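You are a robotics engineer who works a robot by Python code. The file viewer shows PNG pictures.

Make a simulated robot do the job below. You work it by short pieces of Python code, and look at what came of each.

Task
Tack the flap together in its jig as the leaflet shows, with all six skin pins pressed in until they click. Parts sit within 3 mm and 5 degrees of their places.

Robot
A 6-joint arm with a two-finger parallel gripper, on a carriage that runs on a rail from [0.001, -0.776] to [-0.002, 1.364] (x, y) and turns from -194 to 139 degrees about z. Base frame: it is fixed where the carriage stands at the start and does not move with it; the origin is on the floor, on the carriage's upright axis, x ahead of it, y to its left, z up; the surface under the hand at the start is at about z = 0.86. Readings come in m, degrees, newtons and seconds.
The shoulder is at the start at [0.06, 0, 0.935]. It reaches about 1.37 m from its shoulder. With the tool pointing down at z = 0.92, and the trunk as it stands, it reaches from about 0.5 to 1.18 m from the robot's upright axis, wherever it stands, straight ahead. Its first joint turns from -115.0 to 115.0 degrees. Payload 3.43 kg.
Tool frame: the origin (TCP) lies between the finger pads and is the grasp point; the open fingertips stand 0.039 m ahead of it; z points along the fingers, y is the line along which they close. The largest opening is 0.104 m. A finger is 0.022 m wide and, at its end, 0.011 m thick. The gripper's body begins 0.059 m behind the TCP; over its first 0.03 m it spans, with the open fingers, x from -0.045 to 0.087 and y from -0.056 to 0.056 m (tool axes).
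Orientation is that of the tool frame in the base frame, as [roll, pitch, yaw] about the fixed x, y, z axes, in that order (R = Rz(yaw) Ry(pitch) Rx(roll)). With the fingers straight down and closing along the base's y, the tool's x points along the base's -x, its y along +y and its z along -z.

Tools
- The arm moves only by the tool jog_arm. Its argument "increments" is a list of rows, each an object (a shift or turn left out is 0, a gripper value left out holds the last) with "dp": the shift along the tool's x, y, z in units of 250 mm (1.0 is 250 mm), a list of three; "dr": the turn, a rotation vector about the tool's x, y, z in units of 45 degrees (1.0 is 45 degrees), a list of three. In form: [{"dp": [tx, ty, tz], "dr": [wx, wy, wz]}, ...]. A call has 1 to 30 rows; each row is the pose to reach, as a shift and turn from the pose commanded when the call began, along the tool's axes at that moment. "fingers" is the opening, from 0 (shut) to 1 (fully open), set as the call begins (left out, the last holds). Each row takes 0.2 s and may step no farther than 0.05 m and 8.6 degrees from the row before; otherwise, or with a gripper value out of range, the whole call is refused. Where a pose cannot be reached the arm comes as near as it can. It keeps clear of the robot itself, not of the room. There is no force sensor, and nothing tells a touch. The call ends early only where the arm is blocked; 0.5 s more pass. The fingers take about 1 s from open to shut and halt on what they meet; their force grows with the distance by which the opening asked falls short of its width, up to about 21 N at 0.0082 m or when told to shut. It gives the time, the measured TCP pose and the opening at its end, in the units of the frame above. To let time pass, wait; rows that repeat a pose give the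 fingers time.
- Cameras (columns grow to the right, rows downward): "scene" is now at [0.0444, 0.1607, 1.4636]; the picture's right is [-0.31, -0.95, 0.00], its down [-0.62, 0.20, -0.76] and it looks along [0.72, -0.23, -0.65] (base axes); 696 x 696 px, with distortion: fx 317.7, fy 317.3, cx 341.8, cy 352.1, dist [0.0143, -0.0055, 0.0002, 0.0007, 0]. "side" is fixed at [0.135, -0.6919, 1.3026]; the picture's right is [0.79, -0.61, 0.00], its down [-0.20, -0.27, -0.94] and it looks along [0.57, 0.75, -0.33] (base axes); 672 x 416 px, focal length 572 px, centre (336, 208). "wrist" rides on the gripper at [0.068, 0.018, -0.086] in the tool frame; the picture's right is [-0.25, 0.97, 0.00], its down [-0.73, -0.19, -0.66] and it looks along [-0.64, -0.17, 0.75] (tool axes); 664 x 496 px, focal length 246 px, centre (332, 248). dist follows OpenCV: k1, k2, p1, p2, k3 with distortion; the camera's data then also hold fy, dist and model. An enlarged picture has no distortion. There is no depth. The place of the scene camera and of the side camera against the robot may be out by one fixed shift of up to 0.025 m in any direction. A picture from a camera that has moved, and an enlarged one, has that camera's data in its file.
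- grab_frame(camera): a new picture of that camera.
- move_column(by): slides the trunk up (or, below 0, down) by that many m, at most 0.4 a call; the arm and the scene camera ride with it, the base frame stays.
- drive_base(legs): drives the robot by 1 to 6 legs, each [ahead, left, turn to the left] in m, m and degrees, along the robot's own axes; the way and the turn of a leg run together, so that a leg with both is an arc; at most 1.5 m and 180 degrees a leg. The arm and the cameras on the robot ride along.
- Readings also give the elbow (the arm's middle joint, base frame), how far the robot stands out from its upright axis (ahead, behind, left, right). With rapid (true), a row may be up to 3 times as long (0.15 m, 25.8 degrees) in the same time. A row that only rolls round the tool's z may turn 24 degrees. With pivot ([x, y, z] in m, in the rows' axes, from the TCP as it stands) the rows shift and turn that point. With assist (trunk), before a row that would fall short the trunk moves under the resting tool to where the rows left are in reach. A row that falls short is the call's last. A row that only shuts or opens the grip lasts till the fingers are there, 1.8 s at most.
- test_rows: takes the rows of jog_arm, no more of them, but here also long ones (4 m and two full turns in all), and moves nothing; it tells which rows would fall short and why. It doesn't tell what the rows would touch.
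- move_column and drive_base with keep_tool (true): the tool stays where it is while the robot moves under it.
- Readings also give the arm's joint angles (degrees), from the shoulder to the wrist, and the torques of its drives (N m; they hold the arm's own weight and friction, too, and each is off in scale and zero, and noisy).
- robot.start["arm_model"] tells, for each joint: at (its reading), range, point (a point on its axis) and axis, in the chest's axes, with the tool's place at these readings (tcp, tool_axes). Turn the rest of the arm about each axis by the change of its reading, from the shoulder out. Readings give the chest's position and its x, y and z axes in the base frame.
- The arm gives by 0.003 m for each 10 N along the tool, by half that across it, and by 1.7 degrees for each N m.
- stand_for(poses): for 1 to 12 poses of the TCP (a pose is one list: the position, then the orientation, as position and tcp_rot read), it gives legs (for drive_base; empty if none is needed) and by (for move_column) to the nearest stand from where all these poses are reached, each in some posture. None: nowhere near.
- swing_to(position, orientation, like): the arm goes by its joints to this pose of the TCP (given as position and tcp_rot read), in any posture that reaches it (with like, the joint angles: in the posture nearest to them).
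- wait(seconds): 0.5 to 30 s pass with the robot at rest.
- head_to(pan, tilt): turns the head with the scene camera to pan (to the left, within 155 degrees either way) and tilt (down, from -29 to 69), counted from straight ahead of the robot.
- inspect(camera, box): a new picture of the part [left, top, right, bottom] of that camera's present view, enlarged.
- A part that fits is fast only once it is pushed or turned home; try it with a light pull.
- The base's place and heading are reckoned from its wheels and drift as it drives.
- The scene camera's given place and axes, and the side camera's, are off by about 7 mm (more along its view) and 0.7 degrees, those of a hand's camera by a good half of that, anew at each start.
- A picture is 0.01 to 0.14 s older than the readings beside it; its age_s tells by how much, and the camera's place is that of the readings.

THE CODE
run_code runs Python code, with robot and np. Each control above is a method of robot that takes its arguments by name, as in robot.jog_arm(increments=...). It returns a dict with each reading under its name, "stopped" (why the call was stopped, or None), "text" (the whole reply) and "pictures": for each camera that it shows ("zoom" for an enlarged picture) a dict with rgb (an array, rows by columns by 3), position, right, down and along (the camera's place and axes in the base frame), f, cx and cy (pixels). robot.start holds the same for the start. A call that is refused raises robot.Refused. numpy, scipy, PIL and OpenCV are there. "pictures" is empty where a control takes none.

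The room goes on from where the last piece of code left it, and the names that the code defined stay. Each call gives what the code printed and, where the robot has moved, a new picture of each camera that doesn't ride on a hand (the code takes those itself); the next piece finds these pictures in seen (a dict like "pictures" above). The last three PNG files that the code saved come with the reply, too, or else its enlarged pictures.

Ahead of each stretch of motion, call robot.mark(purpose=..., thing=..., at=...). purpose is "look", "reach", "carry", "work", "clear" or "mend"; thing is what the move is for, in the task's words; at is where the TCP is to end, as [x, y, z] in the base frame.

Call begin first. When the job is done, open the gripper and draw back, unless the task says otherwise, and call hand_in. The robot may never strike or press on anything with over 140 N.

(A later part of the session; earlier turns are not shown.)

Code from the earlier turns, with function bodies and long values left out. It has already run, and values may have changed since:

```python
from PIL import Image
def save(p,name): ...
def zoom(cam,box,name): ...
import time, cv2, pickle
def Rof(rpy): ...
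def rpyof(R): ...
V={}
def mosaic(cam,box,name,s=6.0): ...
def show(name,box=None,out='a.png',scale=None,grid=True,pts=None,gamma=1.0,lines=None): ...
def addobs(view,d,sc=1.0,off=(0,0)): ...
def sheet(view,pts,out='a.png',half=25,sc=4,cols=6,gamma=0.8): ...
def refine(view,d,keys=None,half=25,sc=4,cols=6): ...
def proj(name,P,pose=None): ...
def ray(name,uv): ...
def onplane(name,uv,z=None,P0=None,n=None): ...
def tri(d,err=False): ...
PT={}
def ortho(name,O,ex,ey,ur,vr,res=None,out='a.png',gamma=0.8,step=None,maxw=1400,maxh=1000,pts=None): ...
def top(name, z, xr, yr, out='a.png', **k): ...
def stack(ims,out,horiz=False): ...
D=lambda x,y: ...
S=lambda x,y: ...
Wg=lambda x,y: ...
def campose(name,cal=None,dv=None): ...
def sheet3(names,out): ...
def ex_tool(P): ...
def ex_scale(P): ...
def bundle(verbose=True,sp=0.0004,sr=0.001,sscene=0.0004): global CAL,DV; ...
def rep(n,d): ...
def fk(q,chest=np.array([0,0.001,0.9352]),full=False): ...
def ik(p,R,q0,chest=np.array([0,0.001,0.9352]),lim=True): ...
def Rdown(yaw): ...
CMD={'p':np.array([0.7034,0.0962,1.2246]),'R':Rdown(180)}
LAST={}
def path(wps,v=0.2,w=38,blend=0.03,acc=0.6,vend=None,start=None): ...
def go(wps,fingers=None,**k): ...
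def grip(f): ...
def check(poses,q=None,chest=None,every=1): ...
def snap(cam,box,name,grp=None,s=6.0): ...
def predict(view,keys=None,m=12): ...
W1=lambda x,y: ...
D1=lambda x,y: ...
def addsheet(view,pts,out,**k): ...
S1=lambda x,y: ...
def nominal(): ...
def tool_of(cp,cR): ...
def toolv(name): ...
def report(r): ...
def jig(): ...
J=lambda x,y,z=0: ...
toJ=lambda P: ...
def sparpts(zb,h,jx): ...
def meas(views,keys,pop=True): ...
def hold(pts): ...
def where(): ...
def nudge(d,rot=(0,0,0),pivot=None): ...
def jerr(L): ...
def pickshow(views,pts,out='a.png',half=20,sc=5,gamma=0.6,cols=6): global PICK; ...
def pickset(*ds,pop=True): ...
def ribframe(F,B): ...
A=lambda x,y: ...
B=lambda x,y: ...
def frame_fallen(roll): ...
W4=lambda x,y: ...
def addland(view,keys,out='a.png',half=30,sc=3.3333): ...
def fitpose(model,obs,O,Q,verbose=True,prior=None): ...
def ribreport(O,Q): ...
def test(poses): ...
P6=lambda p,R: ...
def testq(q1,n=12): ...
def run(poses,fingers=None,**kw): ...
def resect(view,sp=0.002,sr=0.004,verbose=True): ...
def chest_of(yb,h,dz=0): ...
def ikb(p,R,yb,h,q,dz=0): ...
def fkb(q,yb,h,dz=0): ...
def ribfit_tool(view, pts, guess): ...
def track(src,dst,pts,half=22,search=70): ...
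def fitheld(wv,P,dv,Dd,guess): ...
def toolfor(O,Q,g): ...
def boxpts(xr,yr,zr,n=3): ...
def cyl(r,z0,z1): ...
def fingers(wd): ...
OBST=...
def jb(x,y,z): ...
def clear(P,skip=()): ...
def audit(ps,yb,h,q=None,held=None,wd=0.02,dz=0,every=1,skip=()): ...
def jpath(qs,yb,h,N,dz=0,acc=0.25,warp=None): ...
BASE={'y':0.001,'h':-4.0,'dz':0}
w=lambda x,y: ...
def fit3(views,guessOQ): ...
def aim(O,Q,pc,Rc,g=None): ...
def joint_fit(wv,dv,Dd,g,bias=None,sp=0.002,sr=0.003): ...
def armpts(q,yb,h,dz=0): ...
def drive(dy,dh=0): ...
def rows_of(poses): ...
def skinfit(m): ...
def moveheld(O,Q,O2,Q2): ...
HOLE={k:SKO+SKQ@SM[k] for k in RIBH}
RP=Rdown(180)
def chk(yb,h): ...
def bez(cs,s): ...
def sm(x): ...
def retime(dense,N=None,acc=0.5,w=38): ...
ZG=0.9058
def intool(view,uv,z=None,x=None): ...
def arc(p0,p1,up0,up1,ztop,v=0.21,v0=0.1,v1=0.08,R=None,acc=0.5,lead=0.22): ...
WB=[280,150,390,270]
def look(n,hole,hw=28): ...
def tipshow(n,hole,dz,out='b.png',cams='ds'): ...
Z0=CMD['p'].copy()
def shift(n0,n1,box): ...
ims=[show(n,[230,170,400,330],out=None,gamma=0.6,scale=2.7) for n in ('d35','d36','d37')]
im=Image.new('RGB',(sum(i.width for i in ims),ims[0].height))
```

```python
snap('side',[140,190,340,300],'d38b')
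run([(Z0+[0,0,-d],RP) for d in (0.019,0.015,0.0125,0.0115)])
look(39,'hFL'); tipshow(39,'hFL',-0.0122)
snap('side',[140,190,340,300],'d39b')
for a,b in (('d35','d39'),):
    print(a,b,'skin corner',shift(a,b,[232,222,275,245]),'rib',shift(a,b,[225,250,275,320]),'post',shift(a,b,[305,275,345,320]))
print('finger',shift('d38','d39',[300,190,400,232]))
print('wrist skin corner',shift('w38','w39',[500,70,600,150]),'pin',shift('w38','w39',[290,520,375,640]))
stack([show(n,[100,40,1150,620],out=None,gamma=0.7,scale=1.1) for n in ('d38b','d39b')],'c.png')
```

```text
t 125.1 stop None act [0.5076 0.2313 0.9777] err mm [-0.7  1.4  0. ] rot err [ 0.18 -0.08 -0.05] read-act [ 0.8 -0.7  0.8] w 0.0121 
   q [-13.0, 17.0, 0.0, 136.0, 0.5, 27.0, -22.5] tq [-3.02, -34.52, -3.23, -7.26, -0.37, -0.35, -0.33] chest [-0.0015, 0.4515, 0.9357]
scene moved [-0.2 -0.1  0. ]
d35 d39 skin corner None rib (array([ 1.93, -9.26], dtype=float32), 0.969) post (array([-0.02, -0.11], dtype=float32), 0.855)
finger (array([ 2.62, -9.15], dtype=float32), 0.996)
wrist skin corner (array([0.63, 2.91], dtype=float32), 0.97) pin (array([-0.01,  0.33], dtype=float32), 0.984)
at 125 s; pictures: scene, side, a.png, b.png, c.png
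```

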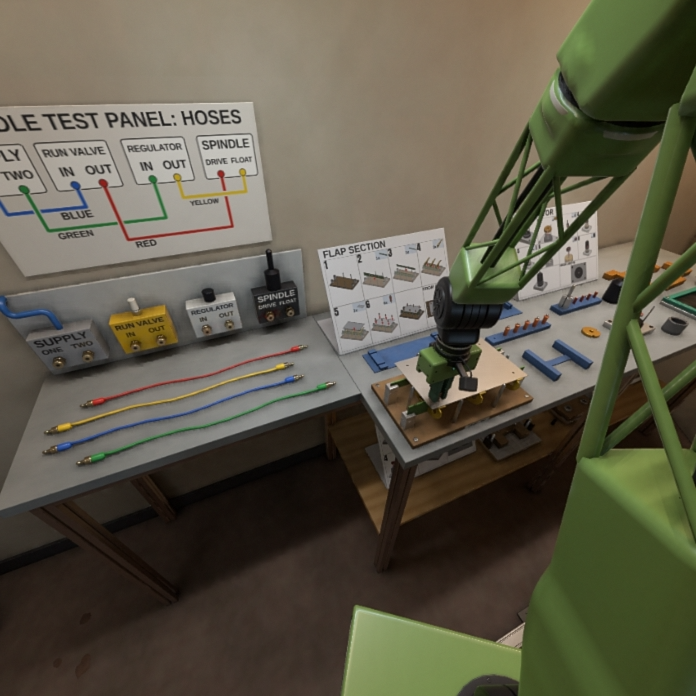

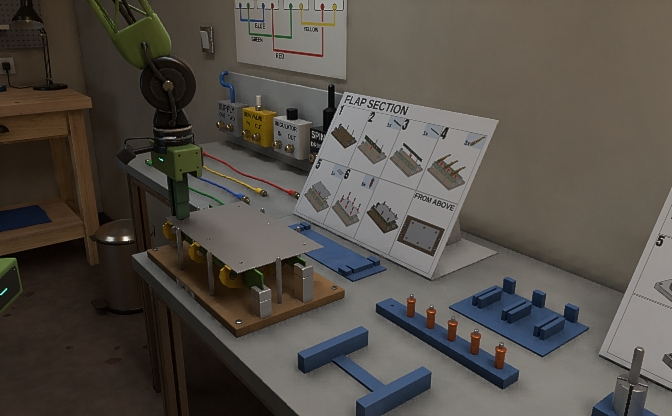

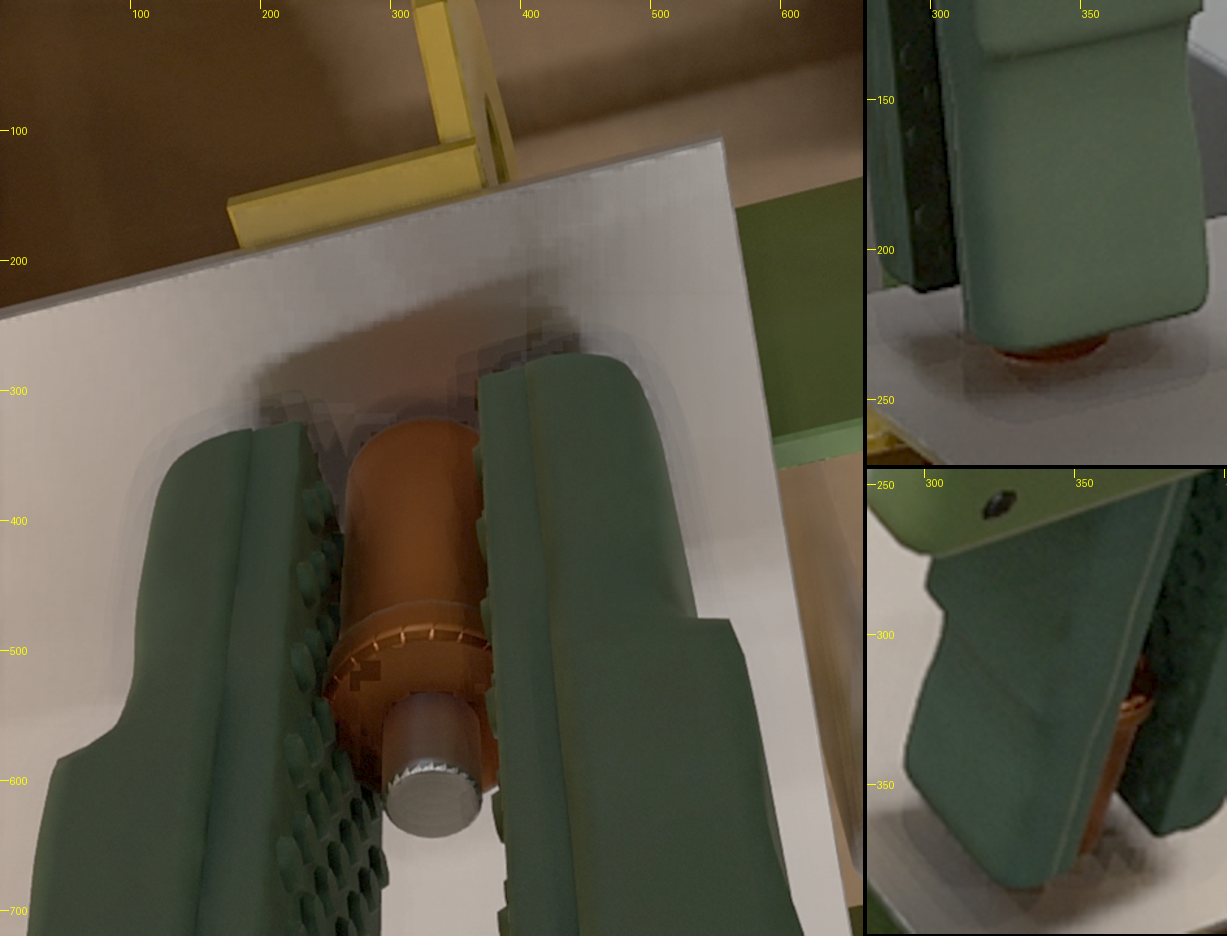

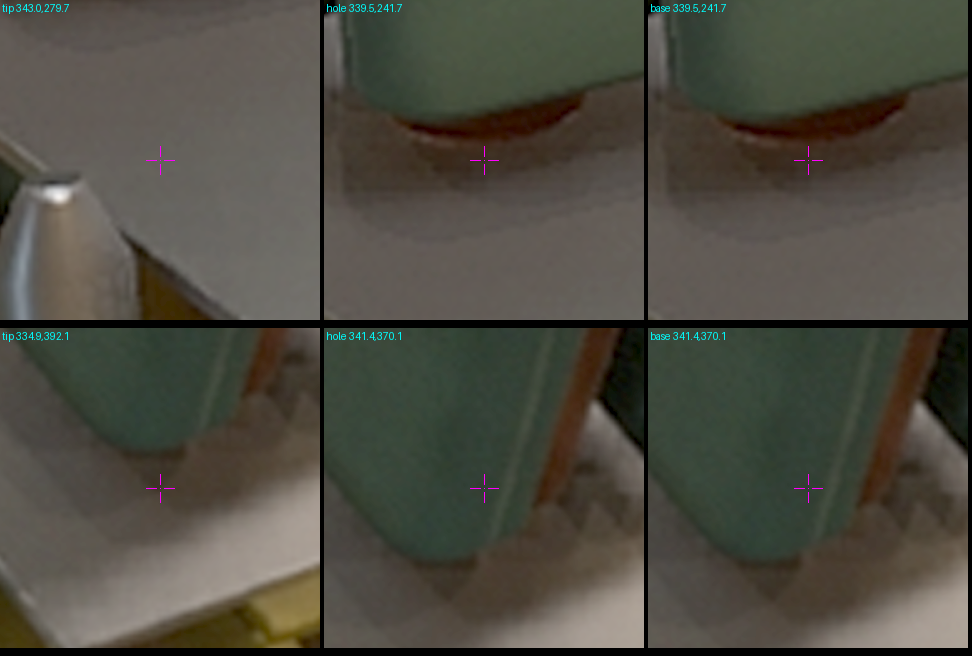

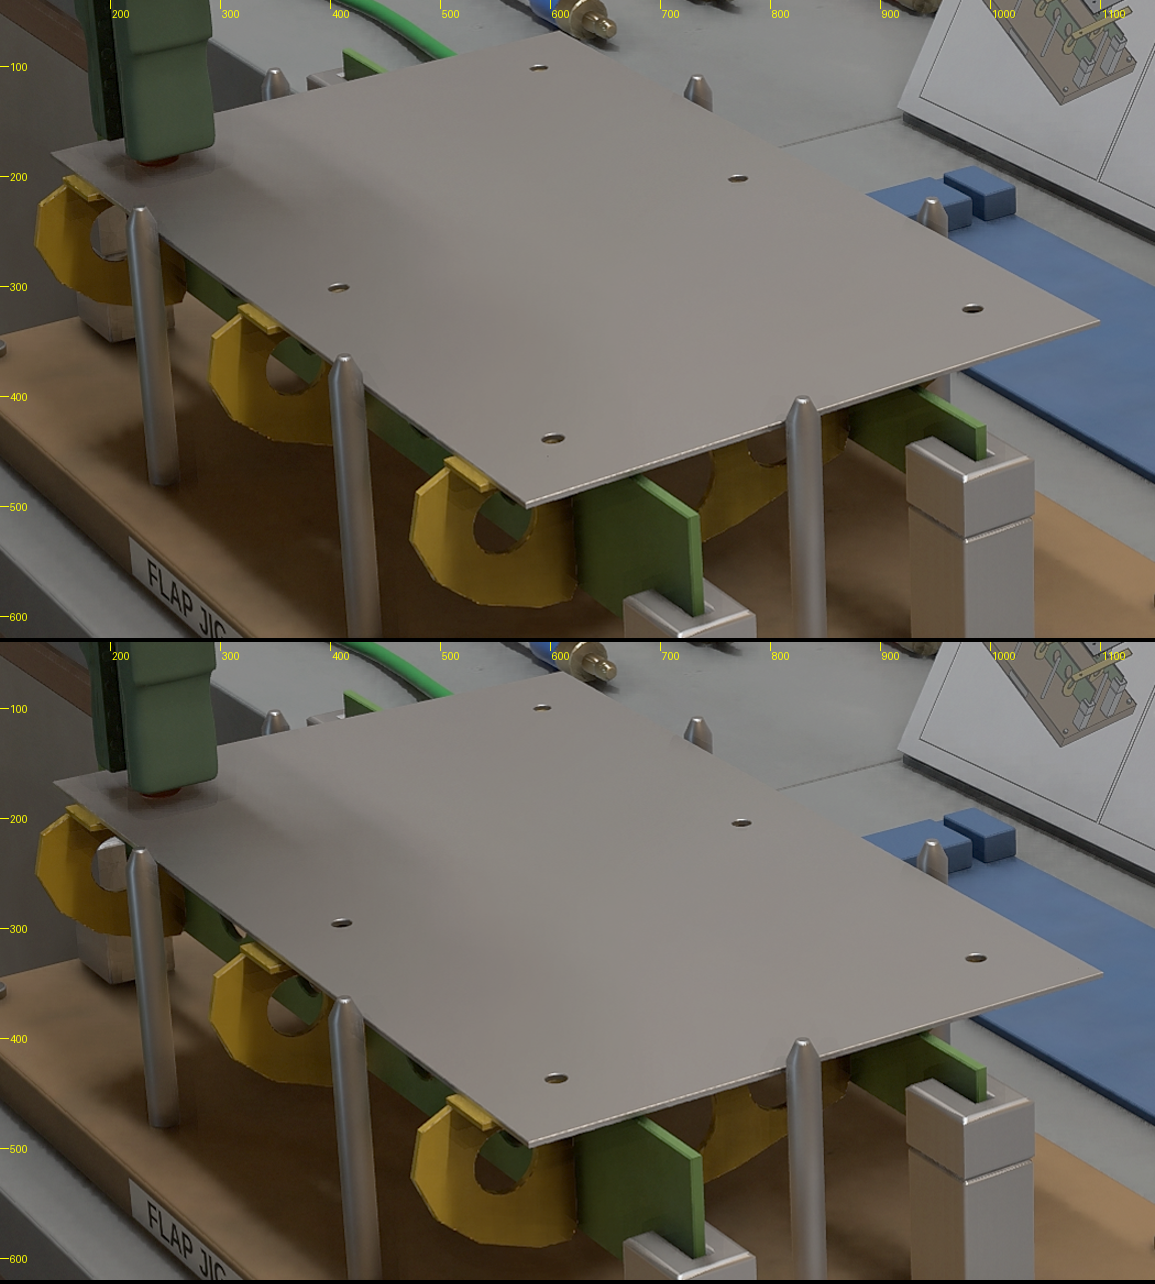

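```python
run([(Z0+[0,0,-d],RP) for d in (0.0135,0.0155)])
snap('side',[140,190,340,300],'d40b')
FEAT=dict(ribL=[130,195,200,320],ribM=[285,310,400,440],ribR=[465,450,620,595],sparF=[690,480,750,570],sparB=[950,400,1005,455],cFR=[555,470,620,505],cBR=[1060,320,1110,360],hBL=[570,92,612,122],hBM=[750,192,795,224],hBR=[960,312,1010,344],hFM=[385,285,430,317],hFR=[578,422,628,455],sparFL=[180,128,225,160],sparBL=[405,80,455,112])
def cmpall(n,ref='d30',skip=()):
    for k,b in FEAT.items():
        if k in skip: continue
        s=shift(ref,n,b); print(k,None if s is None else (tuple(s[0].tolist()),round(float(s[1]),2)),end='; ')
    print()
for n in ('d38b','d39b','d40b'): print(n); cmpall(n)
show('d40b',[100,40,1150,620],gamma=0.7,scale=1.3)
```

```text
t 125.7 stop None act [0.5069 0.2308 0.9753] err mm [-1.4  0.9  1.6] rot err [ 0.04 -0.14 -0.  ] read-act [ 1.2 -0.6  0.1] w 0.0121 
   q [-13.0, 17.2, 0.0, 136.2, 0.3, 26.4, -22.3] tq [-2.42, -29.41, -3.32, -7.24, 0.0, -0.12, -0.4] chest [-0.0016, 0.4515, 0.9359]
d38b
ribL ((0.3499999940395355, 2.309999942779541), 0.86); ribM ((0.3799999952316284, 1.8899999856948853), 0.97); ribR ((0.1599999964237213, 1.159999966621399), 0.99); sparF ((-0.3400000035762787, 0.1899999976158142), 0.99); sparB ((-0.28999999165534973, -0.009999999776482582), 0.99); cFR ((0.20999999344348907, 0.8600000143051147), 0.99); cBR ((1.9299999475479126, -7.460000038146973), 0.89); hBL None; hBM None; hBR None; hFM ((-0.3700000047683716, 0.6299999952316284), 0.86); hFR ((0.2199999988079071, -0.03999999910593033), 0.98); sparFL None; sparBL ((-0.6100000143051147, -1.1100000143051147), 0.94); 
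d39b
ribL ((1.7999999523162842, -9.3100004196167), 0.74); ribM ((2.8499999046325684, -0.7699999809265137), 0.91); ribR ((2.0999999046325684, -1.6799999475479126), 0.99); sparF ((1.440000057220459, -0.8299999833106995), 0.99); sparB ((-0.10000000149011612, -0.05999999865889549), 0.99); cFR ((3.440000057220459, -1.2000000476837158), 0.99); cBR ((4.559999942779541, 1.2400000095367432), 0.96); hBL None; hBM None; hBR ((2.7200000286102295, -0.550000011920929), 0.97); hFM None; hFR ((3.1500000953674316, -1.8300000429153442), 0.99); sparFL None; sparBL ((-0.8600000143051147, -4.139999866485596), 0.78); 
d40b
ribL ((3.140000104904175, -0.3799999952316284), 0.82); ribM ((2.119999885559082, -0.25), 0.97); ribR ((1.9199999570846558, -0.7099999785423279), 0.99); sparF ((1.2699999809265137, -0.6100000143051147), 0.99); sparB ((-0.2800000011920929, -0.019999999552965164), 0.99); cFR ((3.069999933242798, -0.7200000286102295), 1.0); cBR ((4.269999980926514, 0.1599999964237213), 0.95); hBL ((2.2200000286102295, -0.5600000023841858), 0.94); hBM ((2.2799999713897705, -0.6200000047683716), 0.93); hBR ((2.5, -0.6299999952316284), 0.89); hFM ((2.630000114440918, -0.3799999952316284), 0.8); hFR ((3.069999933242798, -0.6000000238418579), 0.98); sparFL None; sparBL ((0.6200000047683716, -0.10000000149011612), 0.99);
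at 126 s; pictures: scene, side, a.png
```

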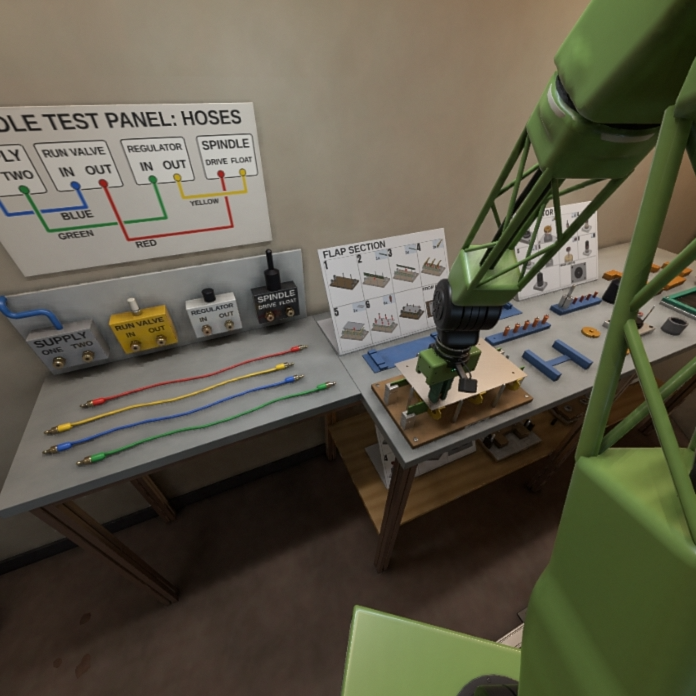

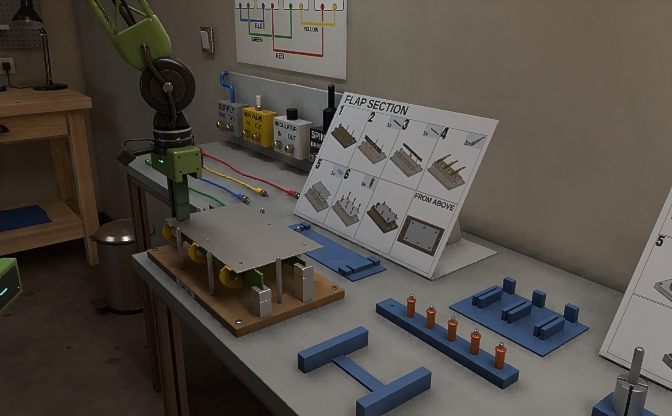

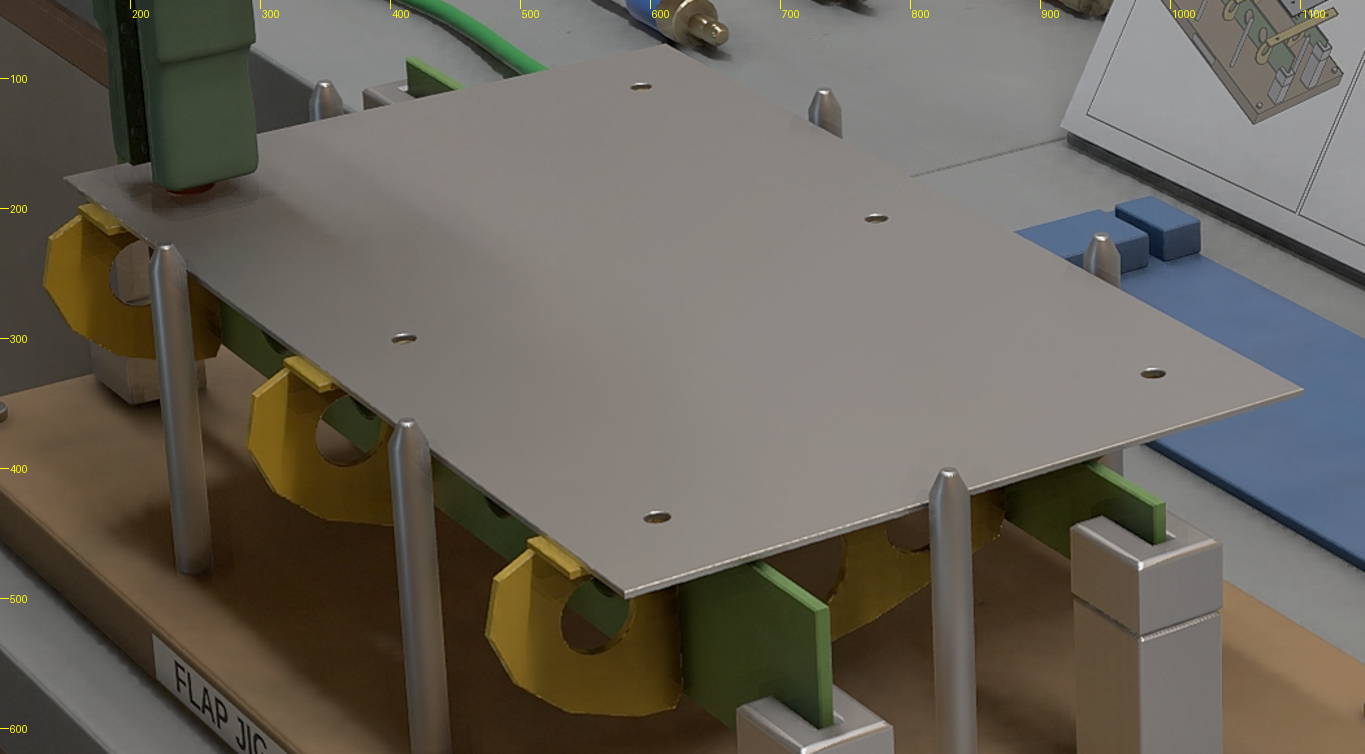

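```python
def release():
    robot.mark(purpose='clear',thing='skin pin',at=[float(x) for x in CMD['p']])
    grip(0.25)
def topin(k,off=(0,-0.0008,0),ztop=1.04):
    G=np.array([PT[k][0],PT[k][1],ZG])+off
    ps=arc(CMD['p'],G,0.034,0.04,ztop,v0=0.13,v1=0.11)
    robot.mark(purpose='reach',thing='skin pin',at=[float(x) for x in G])
    return ps
def pinoff(n):
    snap('wrist',WB,'w%s'%n); show('w%s'%n,out='a.png',gamma=0.6,scale=1.4)
OBST['pinFL']=((0.500,0.515),(0.223,0.237),(0.947,0.9835))
G=np.array([PT['pin2'][0],PT['pin2'][1],ZG])
ps=arc(CMD['p'],G,0.034,0.04,1.04,v0=0.13,v1=0.11)
audit(ps,BASE['y'],BASE['h'],wd=0.026,skip=('pins',))
```

```text
0 [0.508 0.23  0.979] [-13.  17. 136.   0.  27. -22.] st  1  | body    54 pinFL    fing     6 pinFL    arm   160 pinFL   
1 [0.508 0.23  0.994] [-13.  16. 135.   0.  29. -22.] st  2  | body    70 pinFL    fing     6 pinFL    arm   176 pinFL   
2 [0.51  0.226 1.019] [-13.  14. 133.   0.  33. -23.] st  4  | body    95 pinFL    fing    12 pinFL    arm   201 pinFL   
3 [0.524 0.195 1.035] [-10.  14. 129.   0.  36. -25.] st  4  | body   111 pinFL    fing    27 pinFL    arm   219 pinFL   
4 [0.542 0.157 1.039] [ -7.  16. 126.   0.  38. -28.] st  4  | body   115 pinFL    fing    55 pinFL    arm   227 pinFL   
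5 [0.559 0.119 1.04 ] [ -5.  18. 122.   0.  40. -30.] st  4  | body   126 pinFL    fing    68 skin     arm   237 pinFL   
6 [0.576 0.081 1.04 ] [ -3.  20. 118.   0.  42. -33.] st  4  | body   148 pinFL    fing    68 skin     arm   252 pinFL   
7 [0.593 0.043 1.04 ] [ -1.  23. 114.   0.  44. -34.] st  4  | body   145 pR       fing    68 skin     arm   251 pR      
8 [0.611 0.006 1.04 ] [  1.  25. 109.   0.  46. -36.] st  4  | body   145 pBR      fing    68 skin     arm   251 pBR     
9 [ 0.628 -0.032  1.04 ] [  3.  27. 104.   0.  48. -38.] st  5  | body   149 pBR      fing    68 skin     arm   258 pBR     
10 [ 0.645 -0.07   1.04 ] [  4.  30.  99.   0.  51. -39.] st  5  | body   151 skin     fing    75 skin     arm   261 skin    
11 [ 0.662 -0.108  1.036] [  6.  33.  94.   0.  53. -41.] st  5  | body   152 skin     fing    94 skin     arm   263 skin    
12 [ 0.678 -0.142  1.02 ] [  7.  36.  90.   0.  54. -42.] st  4  | body   148 skin     fing   114 forkB-1  arm   250 leaflet 
13 [ 0.687 -0.162  0.994] [  7.  38.  88.   0.  53. -42.] st  3  | body   139 skin     fing   109 bench    arm   228 leaflet 
14 [ 0.69  -0.169  0.967] [  7.  40.  88.   0.  51. -42.] st  2  | body   126 skin     fing    83 bench    arm   212 leaflet 
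15 [ 0.691 -0.171  0.944] [  7.  41.  89.   0.  49. -42.] st  2  | body   114 skin     fing    59 bench    arm   200 leaflet 
16 [ 0.691 -0.171  0.923] [  7.  42.  90.   0.  48. -42.] st  2  | body   105 forkB-1  fing    39 bench    arm   189 leaflet 
17 [ 0.691 -0.171  0.91 ] [  7.  43.  91.   0.  46. -42.] st  1  | body    99 forkB-1  fing    26 bench    arm   180 skin    
18 [ 0.691 -0.171  0.906] [  7.  43.  91.   0.  46. -42.] st  0  | body    96 rack     fing    21 bench    arm   176 skin
at 126 s; pictures: none, as the robot has not moved
```

```python
release()
run(topin('pin2'))
pinoff(41)
snap('side',[140,180,340,300],'d41x'); snap('side',[140,190,340,300],'d41b'); cmpall('d41b')
snap('scene',[360,290,560,455],'s41'); V['s41'].update(position=V['s31']['position'].copy(),R=V['s31']['R'].copy(),grp='s31')
show('d41x',gamma=0.7,out='b.png')
pickshow(['d41b','s41'],HOLE,half=16,sc=6,out='c.png')
```

```text
t 126.3 stop None act [0.5069 0.2306 0.9754] err mm [-1.5  0.7  1.7] rot err [ 0.02 -0.11  0.04] read-act [ 2.3  0.3 -0.9] w 0.0259 
   q [-13.0, 17.3, 0.0, 136.3, 0.3, 26.3, -22.3] tq [-3.57, -32.54, -3.35, -6.93, 0.02, -0.25, -0.42] chest [-0.0015, 0.4515, 0.9358]
t 130.5 stop None act [ 0.691  -0.1701  0.9068] err mm [0.2 1.5 1. ] rot err [ 0.04 -0.17 -0.01] read-act [-1.4 -1.3  0.3] w 0.0259 
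   q [7.4, 43.2, 0.0, 90.6, 0.3, 46.1, -42.7] tq [-1.96, -64.19, -2.3, -9.99, 0.09, -0.04, -0.39] chest [-0.0014, 0.4514, 0.9358]
ribL ((2.740000009536743, -0.5600000023841858), 0.99); ribM ((1.7599999904632568, -0.5400000214576721), 0.99); ribR ((1.809999942779541, -0.7599999904632568), 0.99); sparF ((1.1200000047683716, -0.6800000071525574), 0.99); sparB ((-0.20999999344348907, -0.0), 0.99); cFR ((3.009999990463257, -0.7799999713897705), 1.0); cBR ((1.9800000190734863, -0.8299999833106995), 0.98); hBL ((2.1600000858306885, -0.5), 0.97); hBM ((2.299999952316284, -0.5699999928474426), 0.95); hBR ((2.369999885559082, -0.7400000095367432), 0.95); hFM ((2.450000047683716, -0.44999998807907104), 0.81); hFR ((2.990000009536743, -0.7200000286102295), 0.99); sparFL ((-1.3300000429153442, -2.4600000381469727), 0.92); sparBL ((0.6200000047683716, -0.14000000059604645), 0.99);
at 130 s; pictures: scene, side, a.png, b.png, c.png
```

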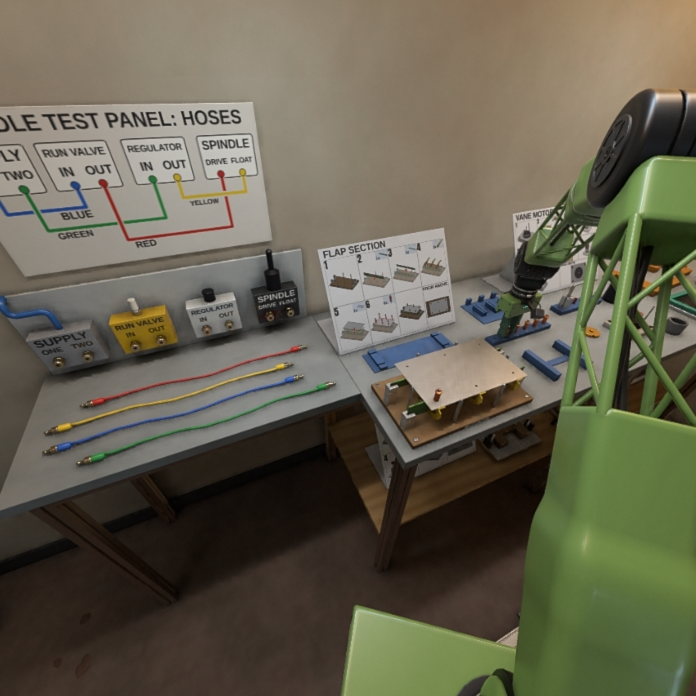

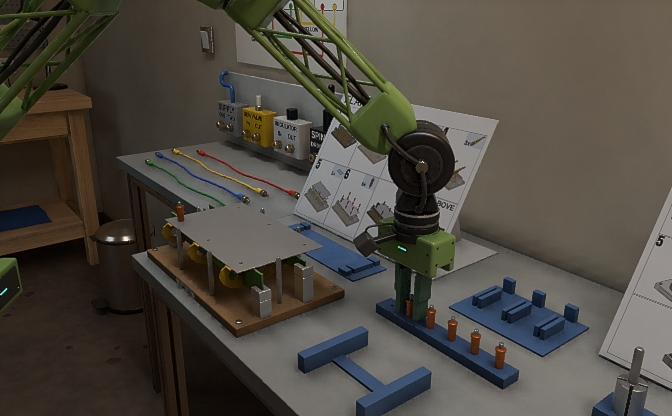

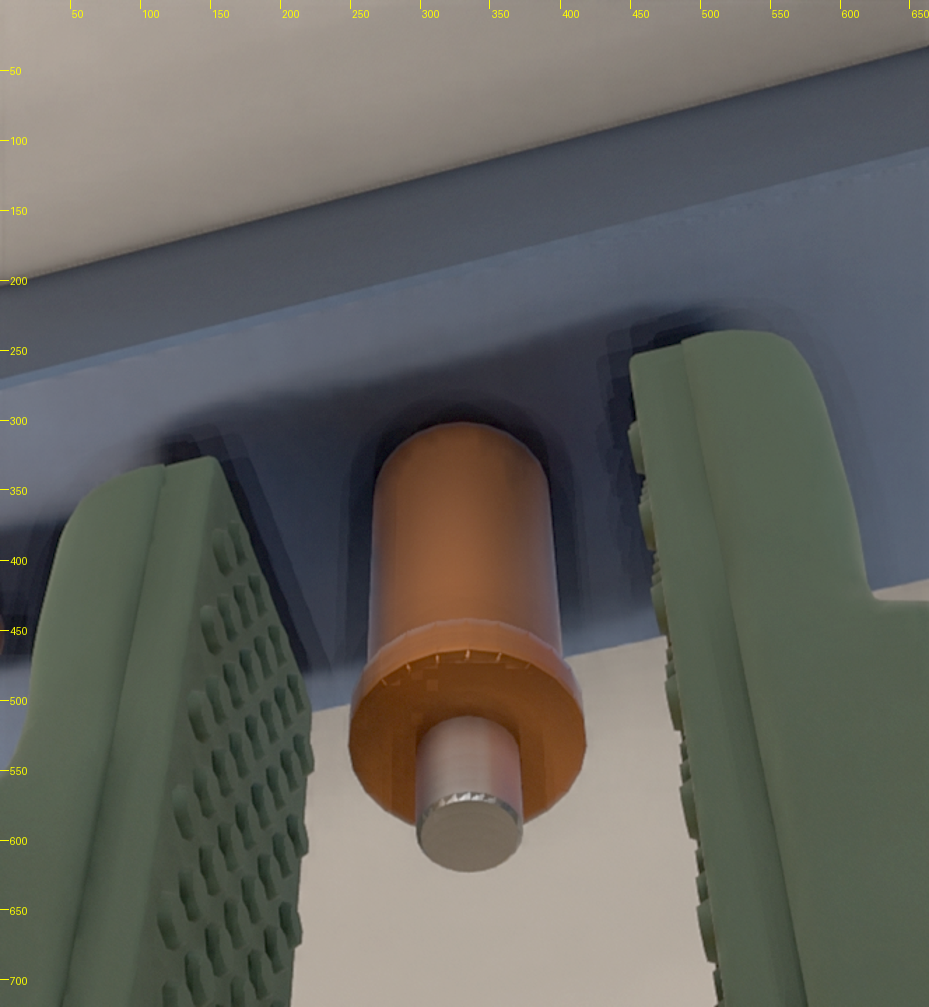

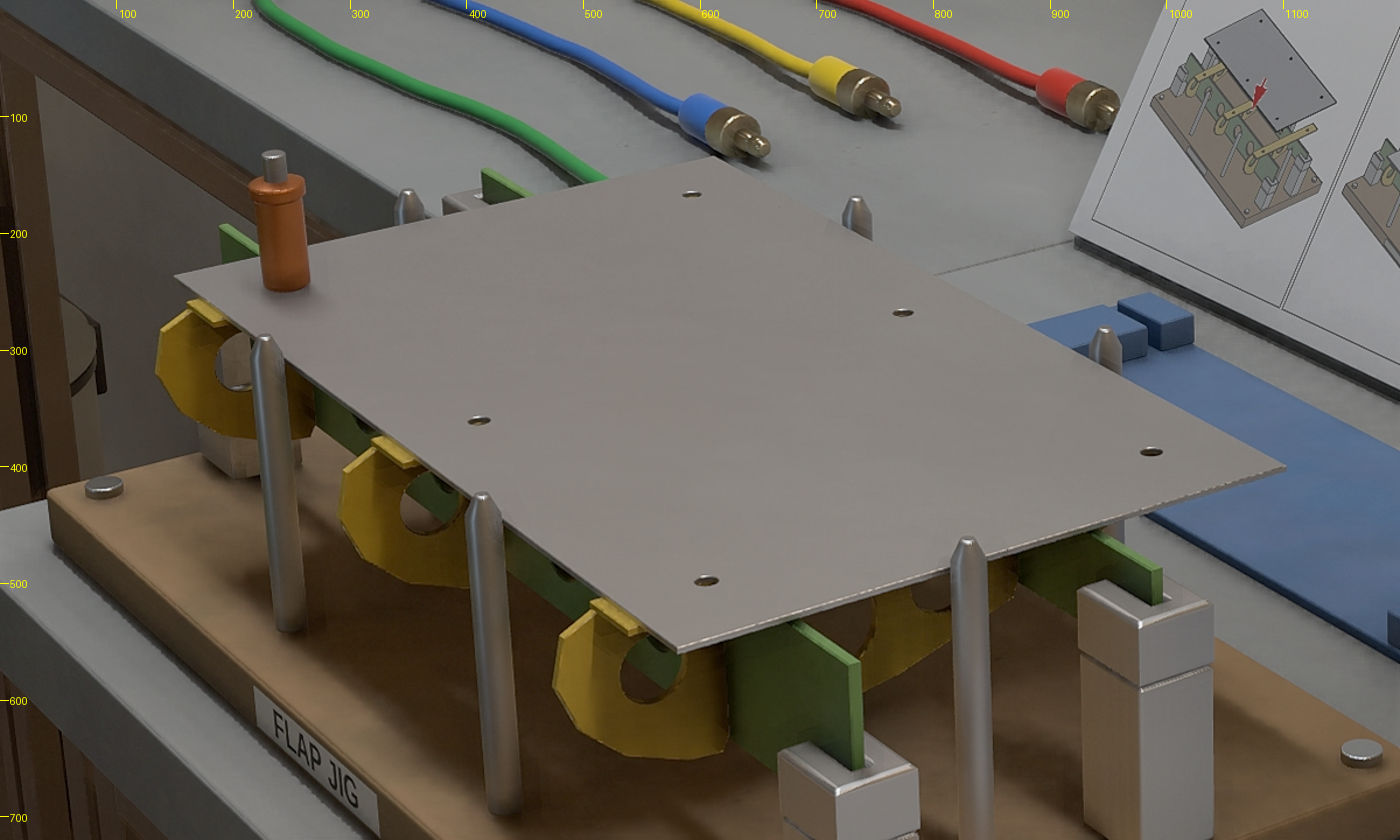

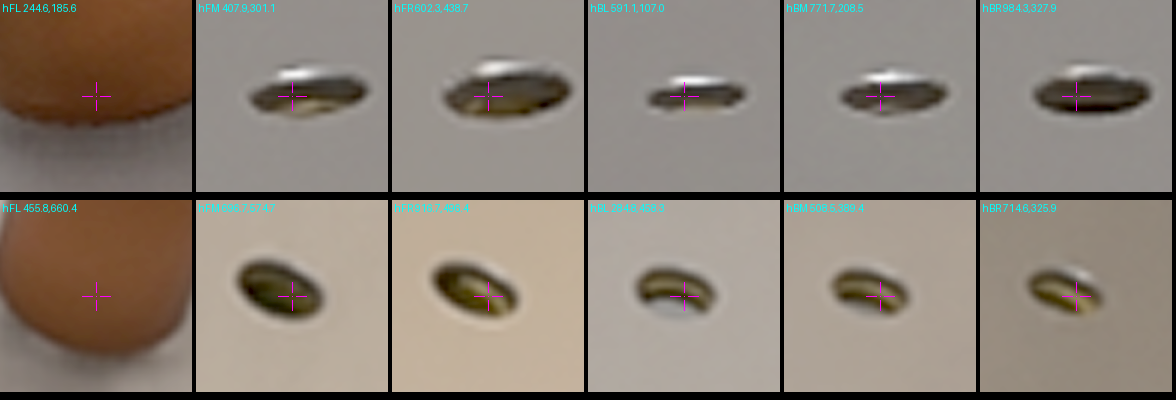

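```python
HOLE0={k:v.copy() for k,v in HOLE.items()}
def uphole(n,keys):
    for k in keys:
        s=shift('d30',n,FEAT[k])
        P=onplane('d30',proj('d30',HOLE0[k])+s[0],z=HOLE0[k][2]); print(k,((P-HOLE0[k])*1000).round(2),round(float(s[1]),2)); HOLE[k]=P
uphole('d41b',['hFM','hFR','hBL','hBM','hBR'])
def tohole(k,off,dz=0.003,ztop=1.025):
    H=np.r_[HOLE[k][:2],0.9883+dz]+off
    robot.mark(purpose='carry',thing='skin pin',at=[float(x) for x in np.r_[HOLE[k][:2],0.976]])
    return arc(CMD['p'],H,0.025,0.006,ztop,v1=0.07)
robot.mark(purpose='reach',thing='skin pin',at=[float(x) for x in CMD['p']])
grip(0.0)
snap('wrist',WB,'w42'); print('vs pin1 in hand',shift('w35','w42',[290,520,375,640]),shift('w35','w42',[270,295,365,345]))
if abs(LAST['gripper_width']-0.012)<0.0015:
    run(tohole('hFM',[0.0003,-0.0001,0]))
    look(43,'hFM'); tipshow(43,'hFM',0.003)
```

```text
hFM [ 0.68 -0.11  0.  ] 0.81
hFR [ 0.8  -0.07  0.  ] 0.99
hBL [0.78 0.01 0.  ] 0.97
hBM [ 0.78 -0.01  0.  ] 0.95
hBR [0.8  0.03 0.  ] 0.95
t 131.2 stop None act [ 0.6908 -0.17    0.9072] err mm [0.  1.6 1.4] rot err [ 0.04 -0.18 -0.01] read-act [-1.4 -1.4  0.3] w 0.012 
   q [7.4, 43.2, 0.0, 90.6, 0.3, 46.1, -42.6] tq [-2.89, -63.17, -2.98, -9.64, -0.15, -0.16, -0.43] chest [-0.0015, 0.4515, 0.9358]
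vs pin1 in hand (array([ 0.04, -4.4 ], dtype=float32), 0.799) None
t 134.7 stop None act [0.5081 0.1211 0.9906] err mm [-0.2  1.3 -0.7] rot err [ 0.09 -0.23  0.02] read-act [ 0.9 -1.5  0.2] w 0.012 
   q [-2.2, 18.7, 0.0, 129.6, 0.4, 31.6, -33.1] tq [-2.35, -34.43, -1.76, -7.85, -0.19, -0.08, -0.31] chest [-0.0014, 0.4515, 0.9358]
scene moved [-0.1 -0.3  0.1]
at 135 s; pictures: scene, side, a.png, b.png
```

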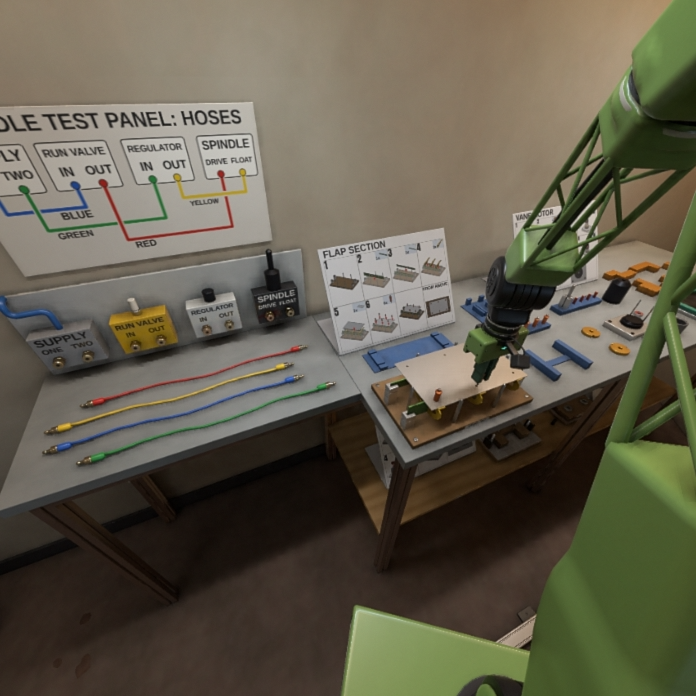

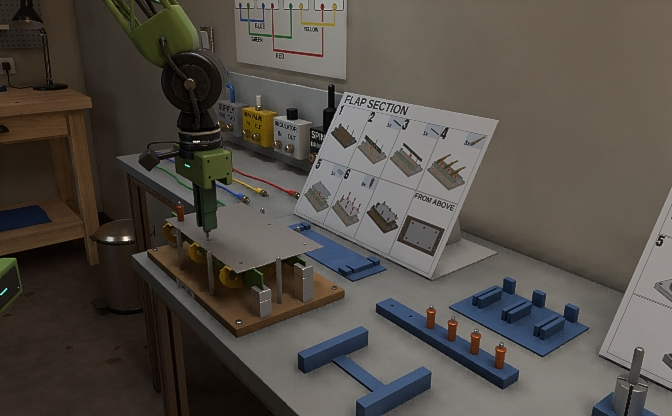

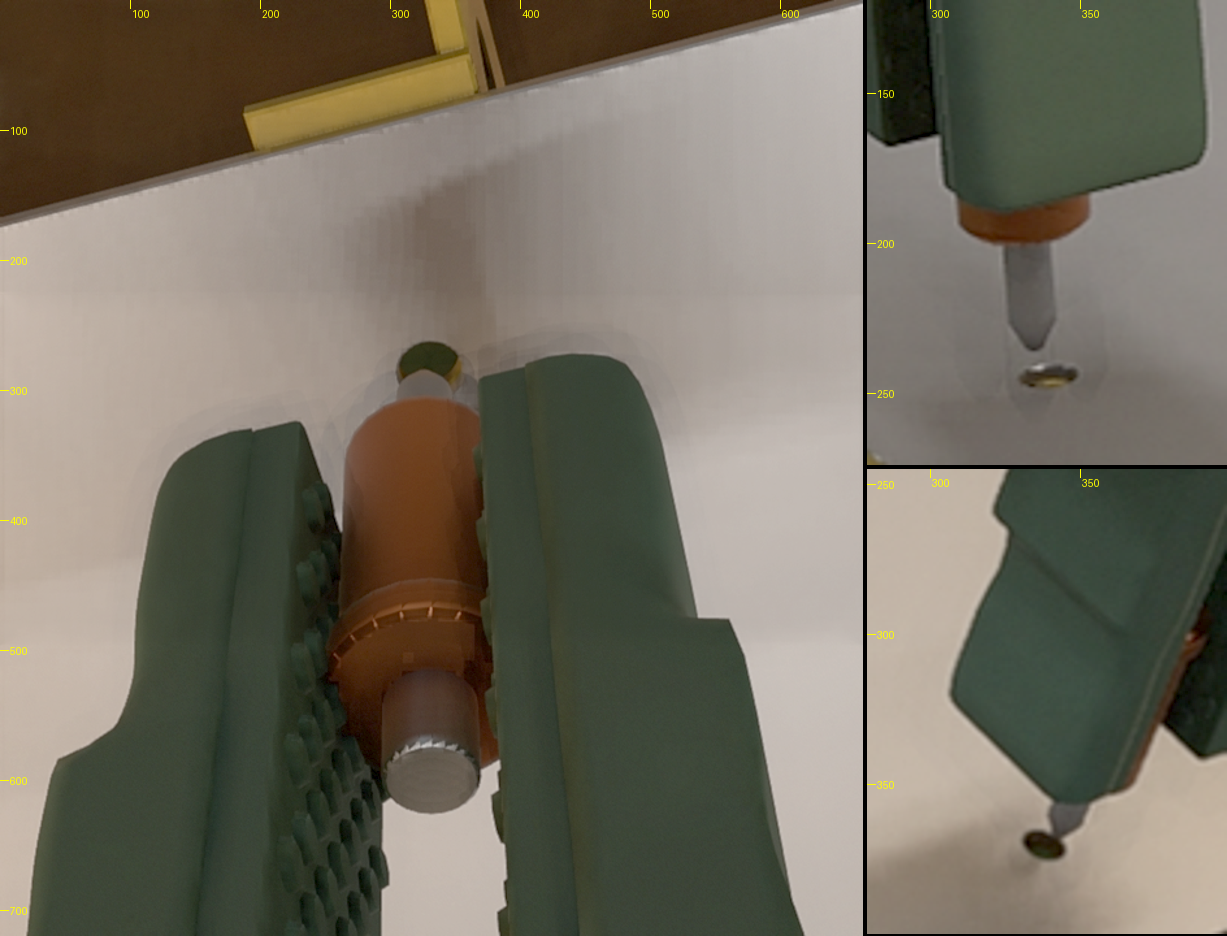

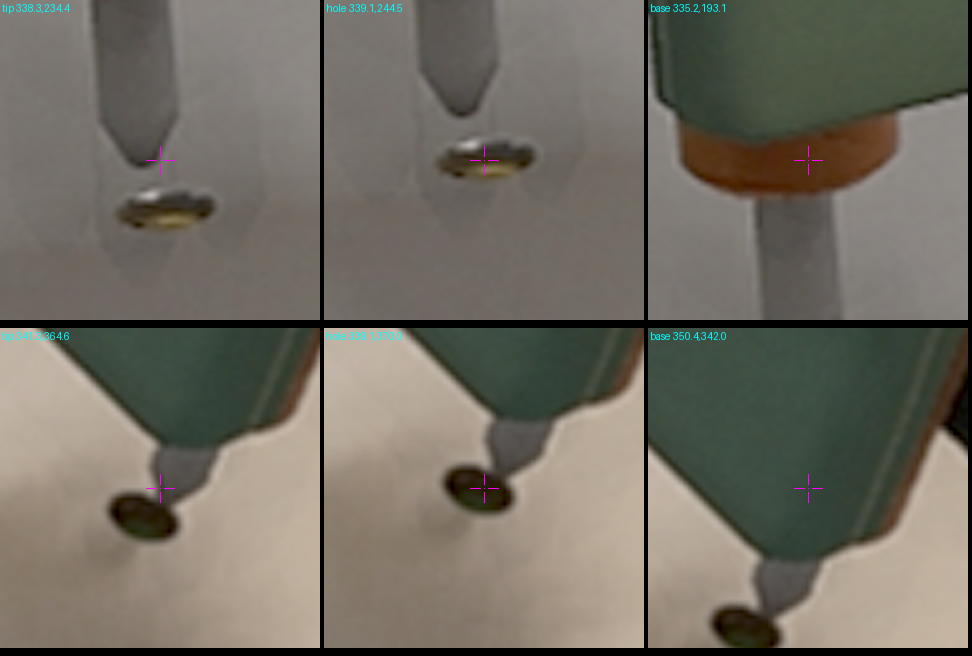

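```python
m=pickset(dict(tip=(141,162),hole=(486,159)),dict(tip=(171,498),hole=(479,490)))
print('tip-hole',(m['tip']-m['hole'])*1000, (m['hole']-HOLE['hFM'])*1000)
pickshow(['w43'],{'hole':onplane('w43',(330,284),z=0.9472)},half=60,sc=6,cols=1)
```

```text
tip J [-57.4114  -8.4191  71.0664] [0.06 0.06]
hole J [-56.0679  -8.1418  67.7905] [0.09 0.09]
tip-hole [-1.3419 -0.2848  3.2759] [ 0.1827  0.3004 -0.1548]
at 135 s; pictures: a.png
```

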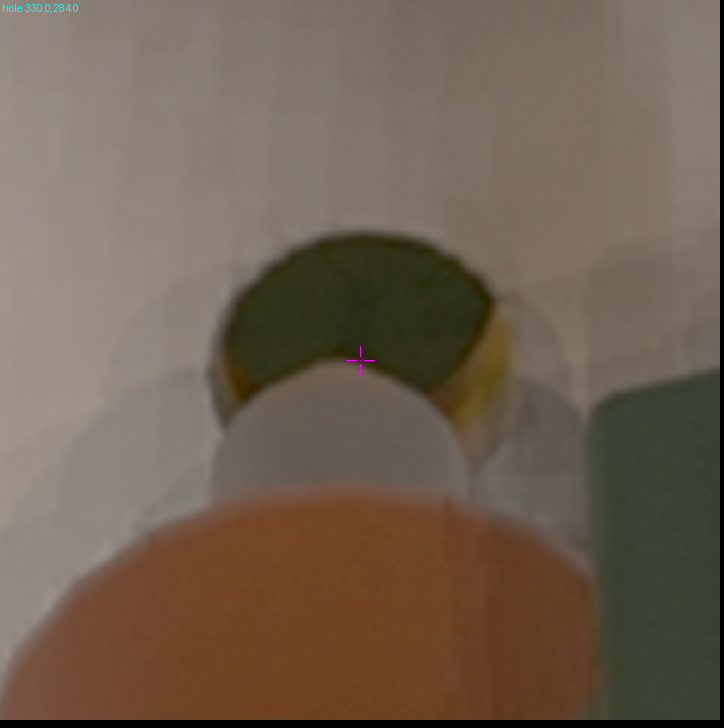

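```python
Z0=CMD['p']+[0.0013,0.0001,-0.0155]   # body just on the skin
robot.mark(purpose='work',thing='skin pin',at=[float(x) for x in Z0])
def zrows(ds): return [(Z0+[0,0,d/1000],RP) for d in ds]
run(zrows([14.3,11,6,2,0.5]))
def quick(n,hole,ref=None):
    look(n,hole); snap('side',[140,190,340,300],'d%sb'%n)
    pickshow(['d%s'%n],{'hole':HOLE[hole]},half=40,sc=6,cols=1,out='b.png')
    if ref is not None:
        print('wrist: skin edge',shift('w%s'%ref,'w%s'%n,[150,60,450,200]),'pin',shift('w%s'%ref,'w%s'%n,[290,520,375,640]))
    cmpall('d%sb'%n,ref=REF,skip=('sparFL','sparBL','cFR','cBR',hole))
REF='d41b'
quick(44,'hFM')
```

```text
t 136.0 stop None act [0.5086 0.1205 0.9806] err mm [-0.9  0.6  4.3] rot err [ 0.11 -0.25  0.04] read-act [ 0.6  0.8 -0.1] w 0.012 
   q [-2.3, 19.7, 0.0, 130.1, 0.3, 30.1, -33.0] tq [-3.65, -28.04, -4.28, -4.47, -0.15, -0.47, -0.35] chest [-0.0018, 0.4517, 0.9359]
scene moved [-0.6  0.1  0.2]
ribL ((-0.3700000047683716, -0.05000000074505806), 0.93); ribM ((0.5400000214576721, 0.029999999329447746), 0.89); ribR ((0.8799999952316284, 0.03999999910593033), 0.98); sparF ((1.7300000190734863, -0.4399999976158142), 0.99); sparB ((1.0700000524520874, 0.07999999821186066), 0.99); hBL ((-0.12999999523162842, -0.11999999731779099), 0.96); hBM ((-0.07000000029802322, -0.12999999523162842), 0.97); hBR ((0.12999999523162842, -0.03999999910593033), 0.97); hFR ((0.25, 0.14000000059604645), 0.93);
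at 136 s; pictures: scene, side, a.png, b.png
```

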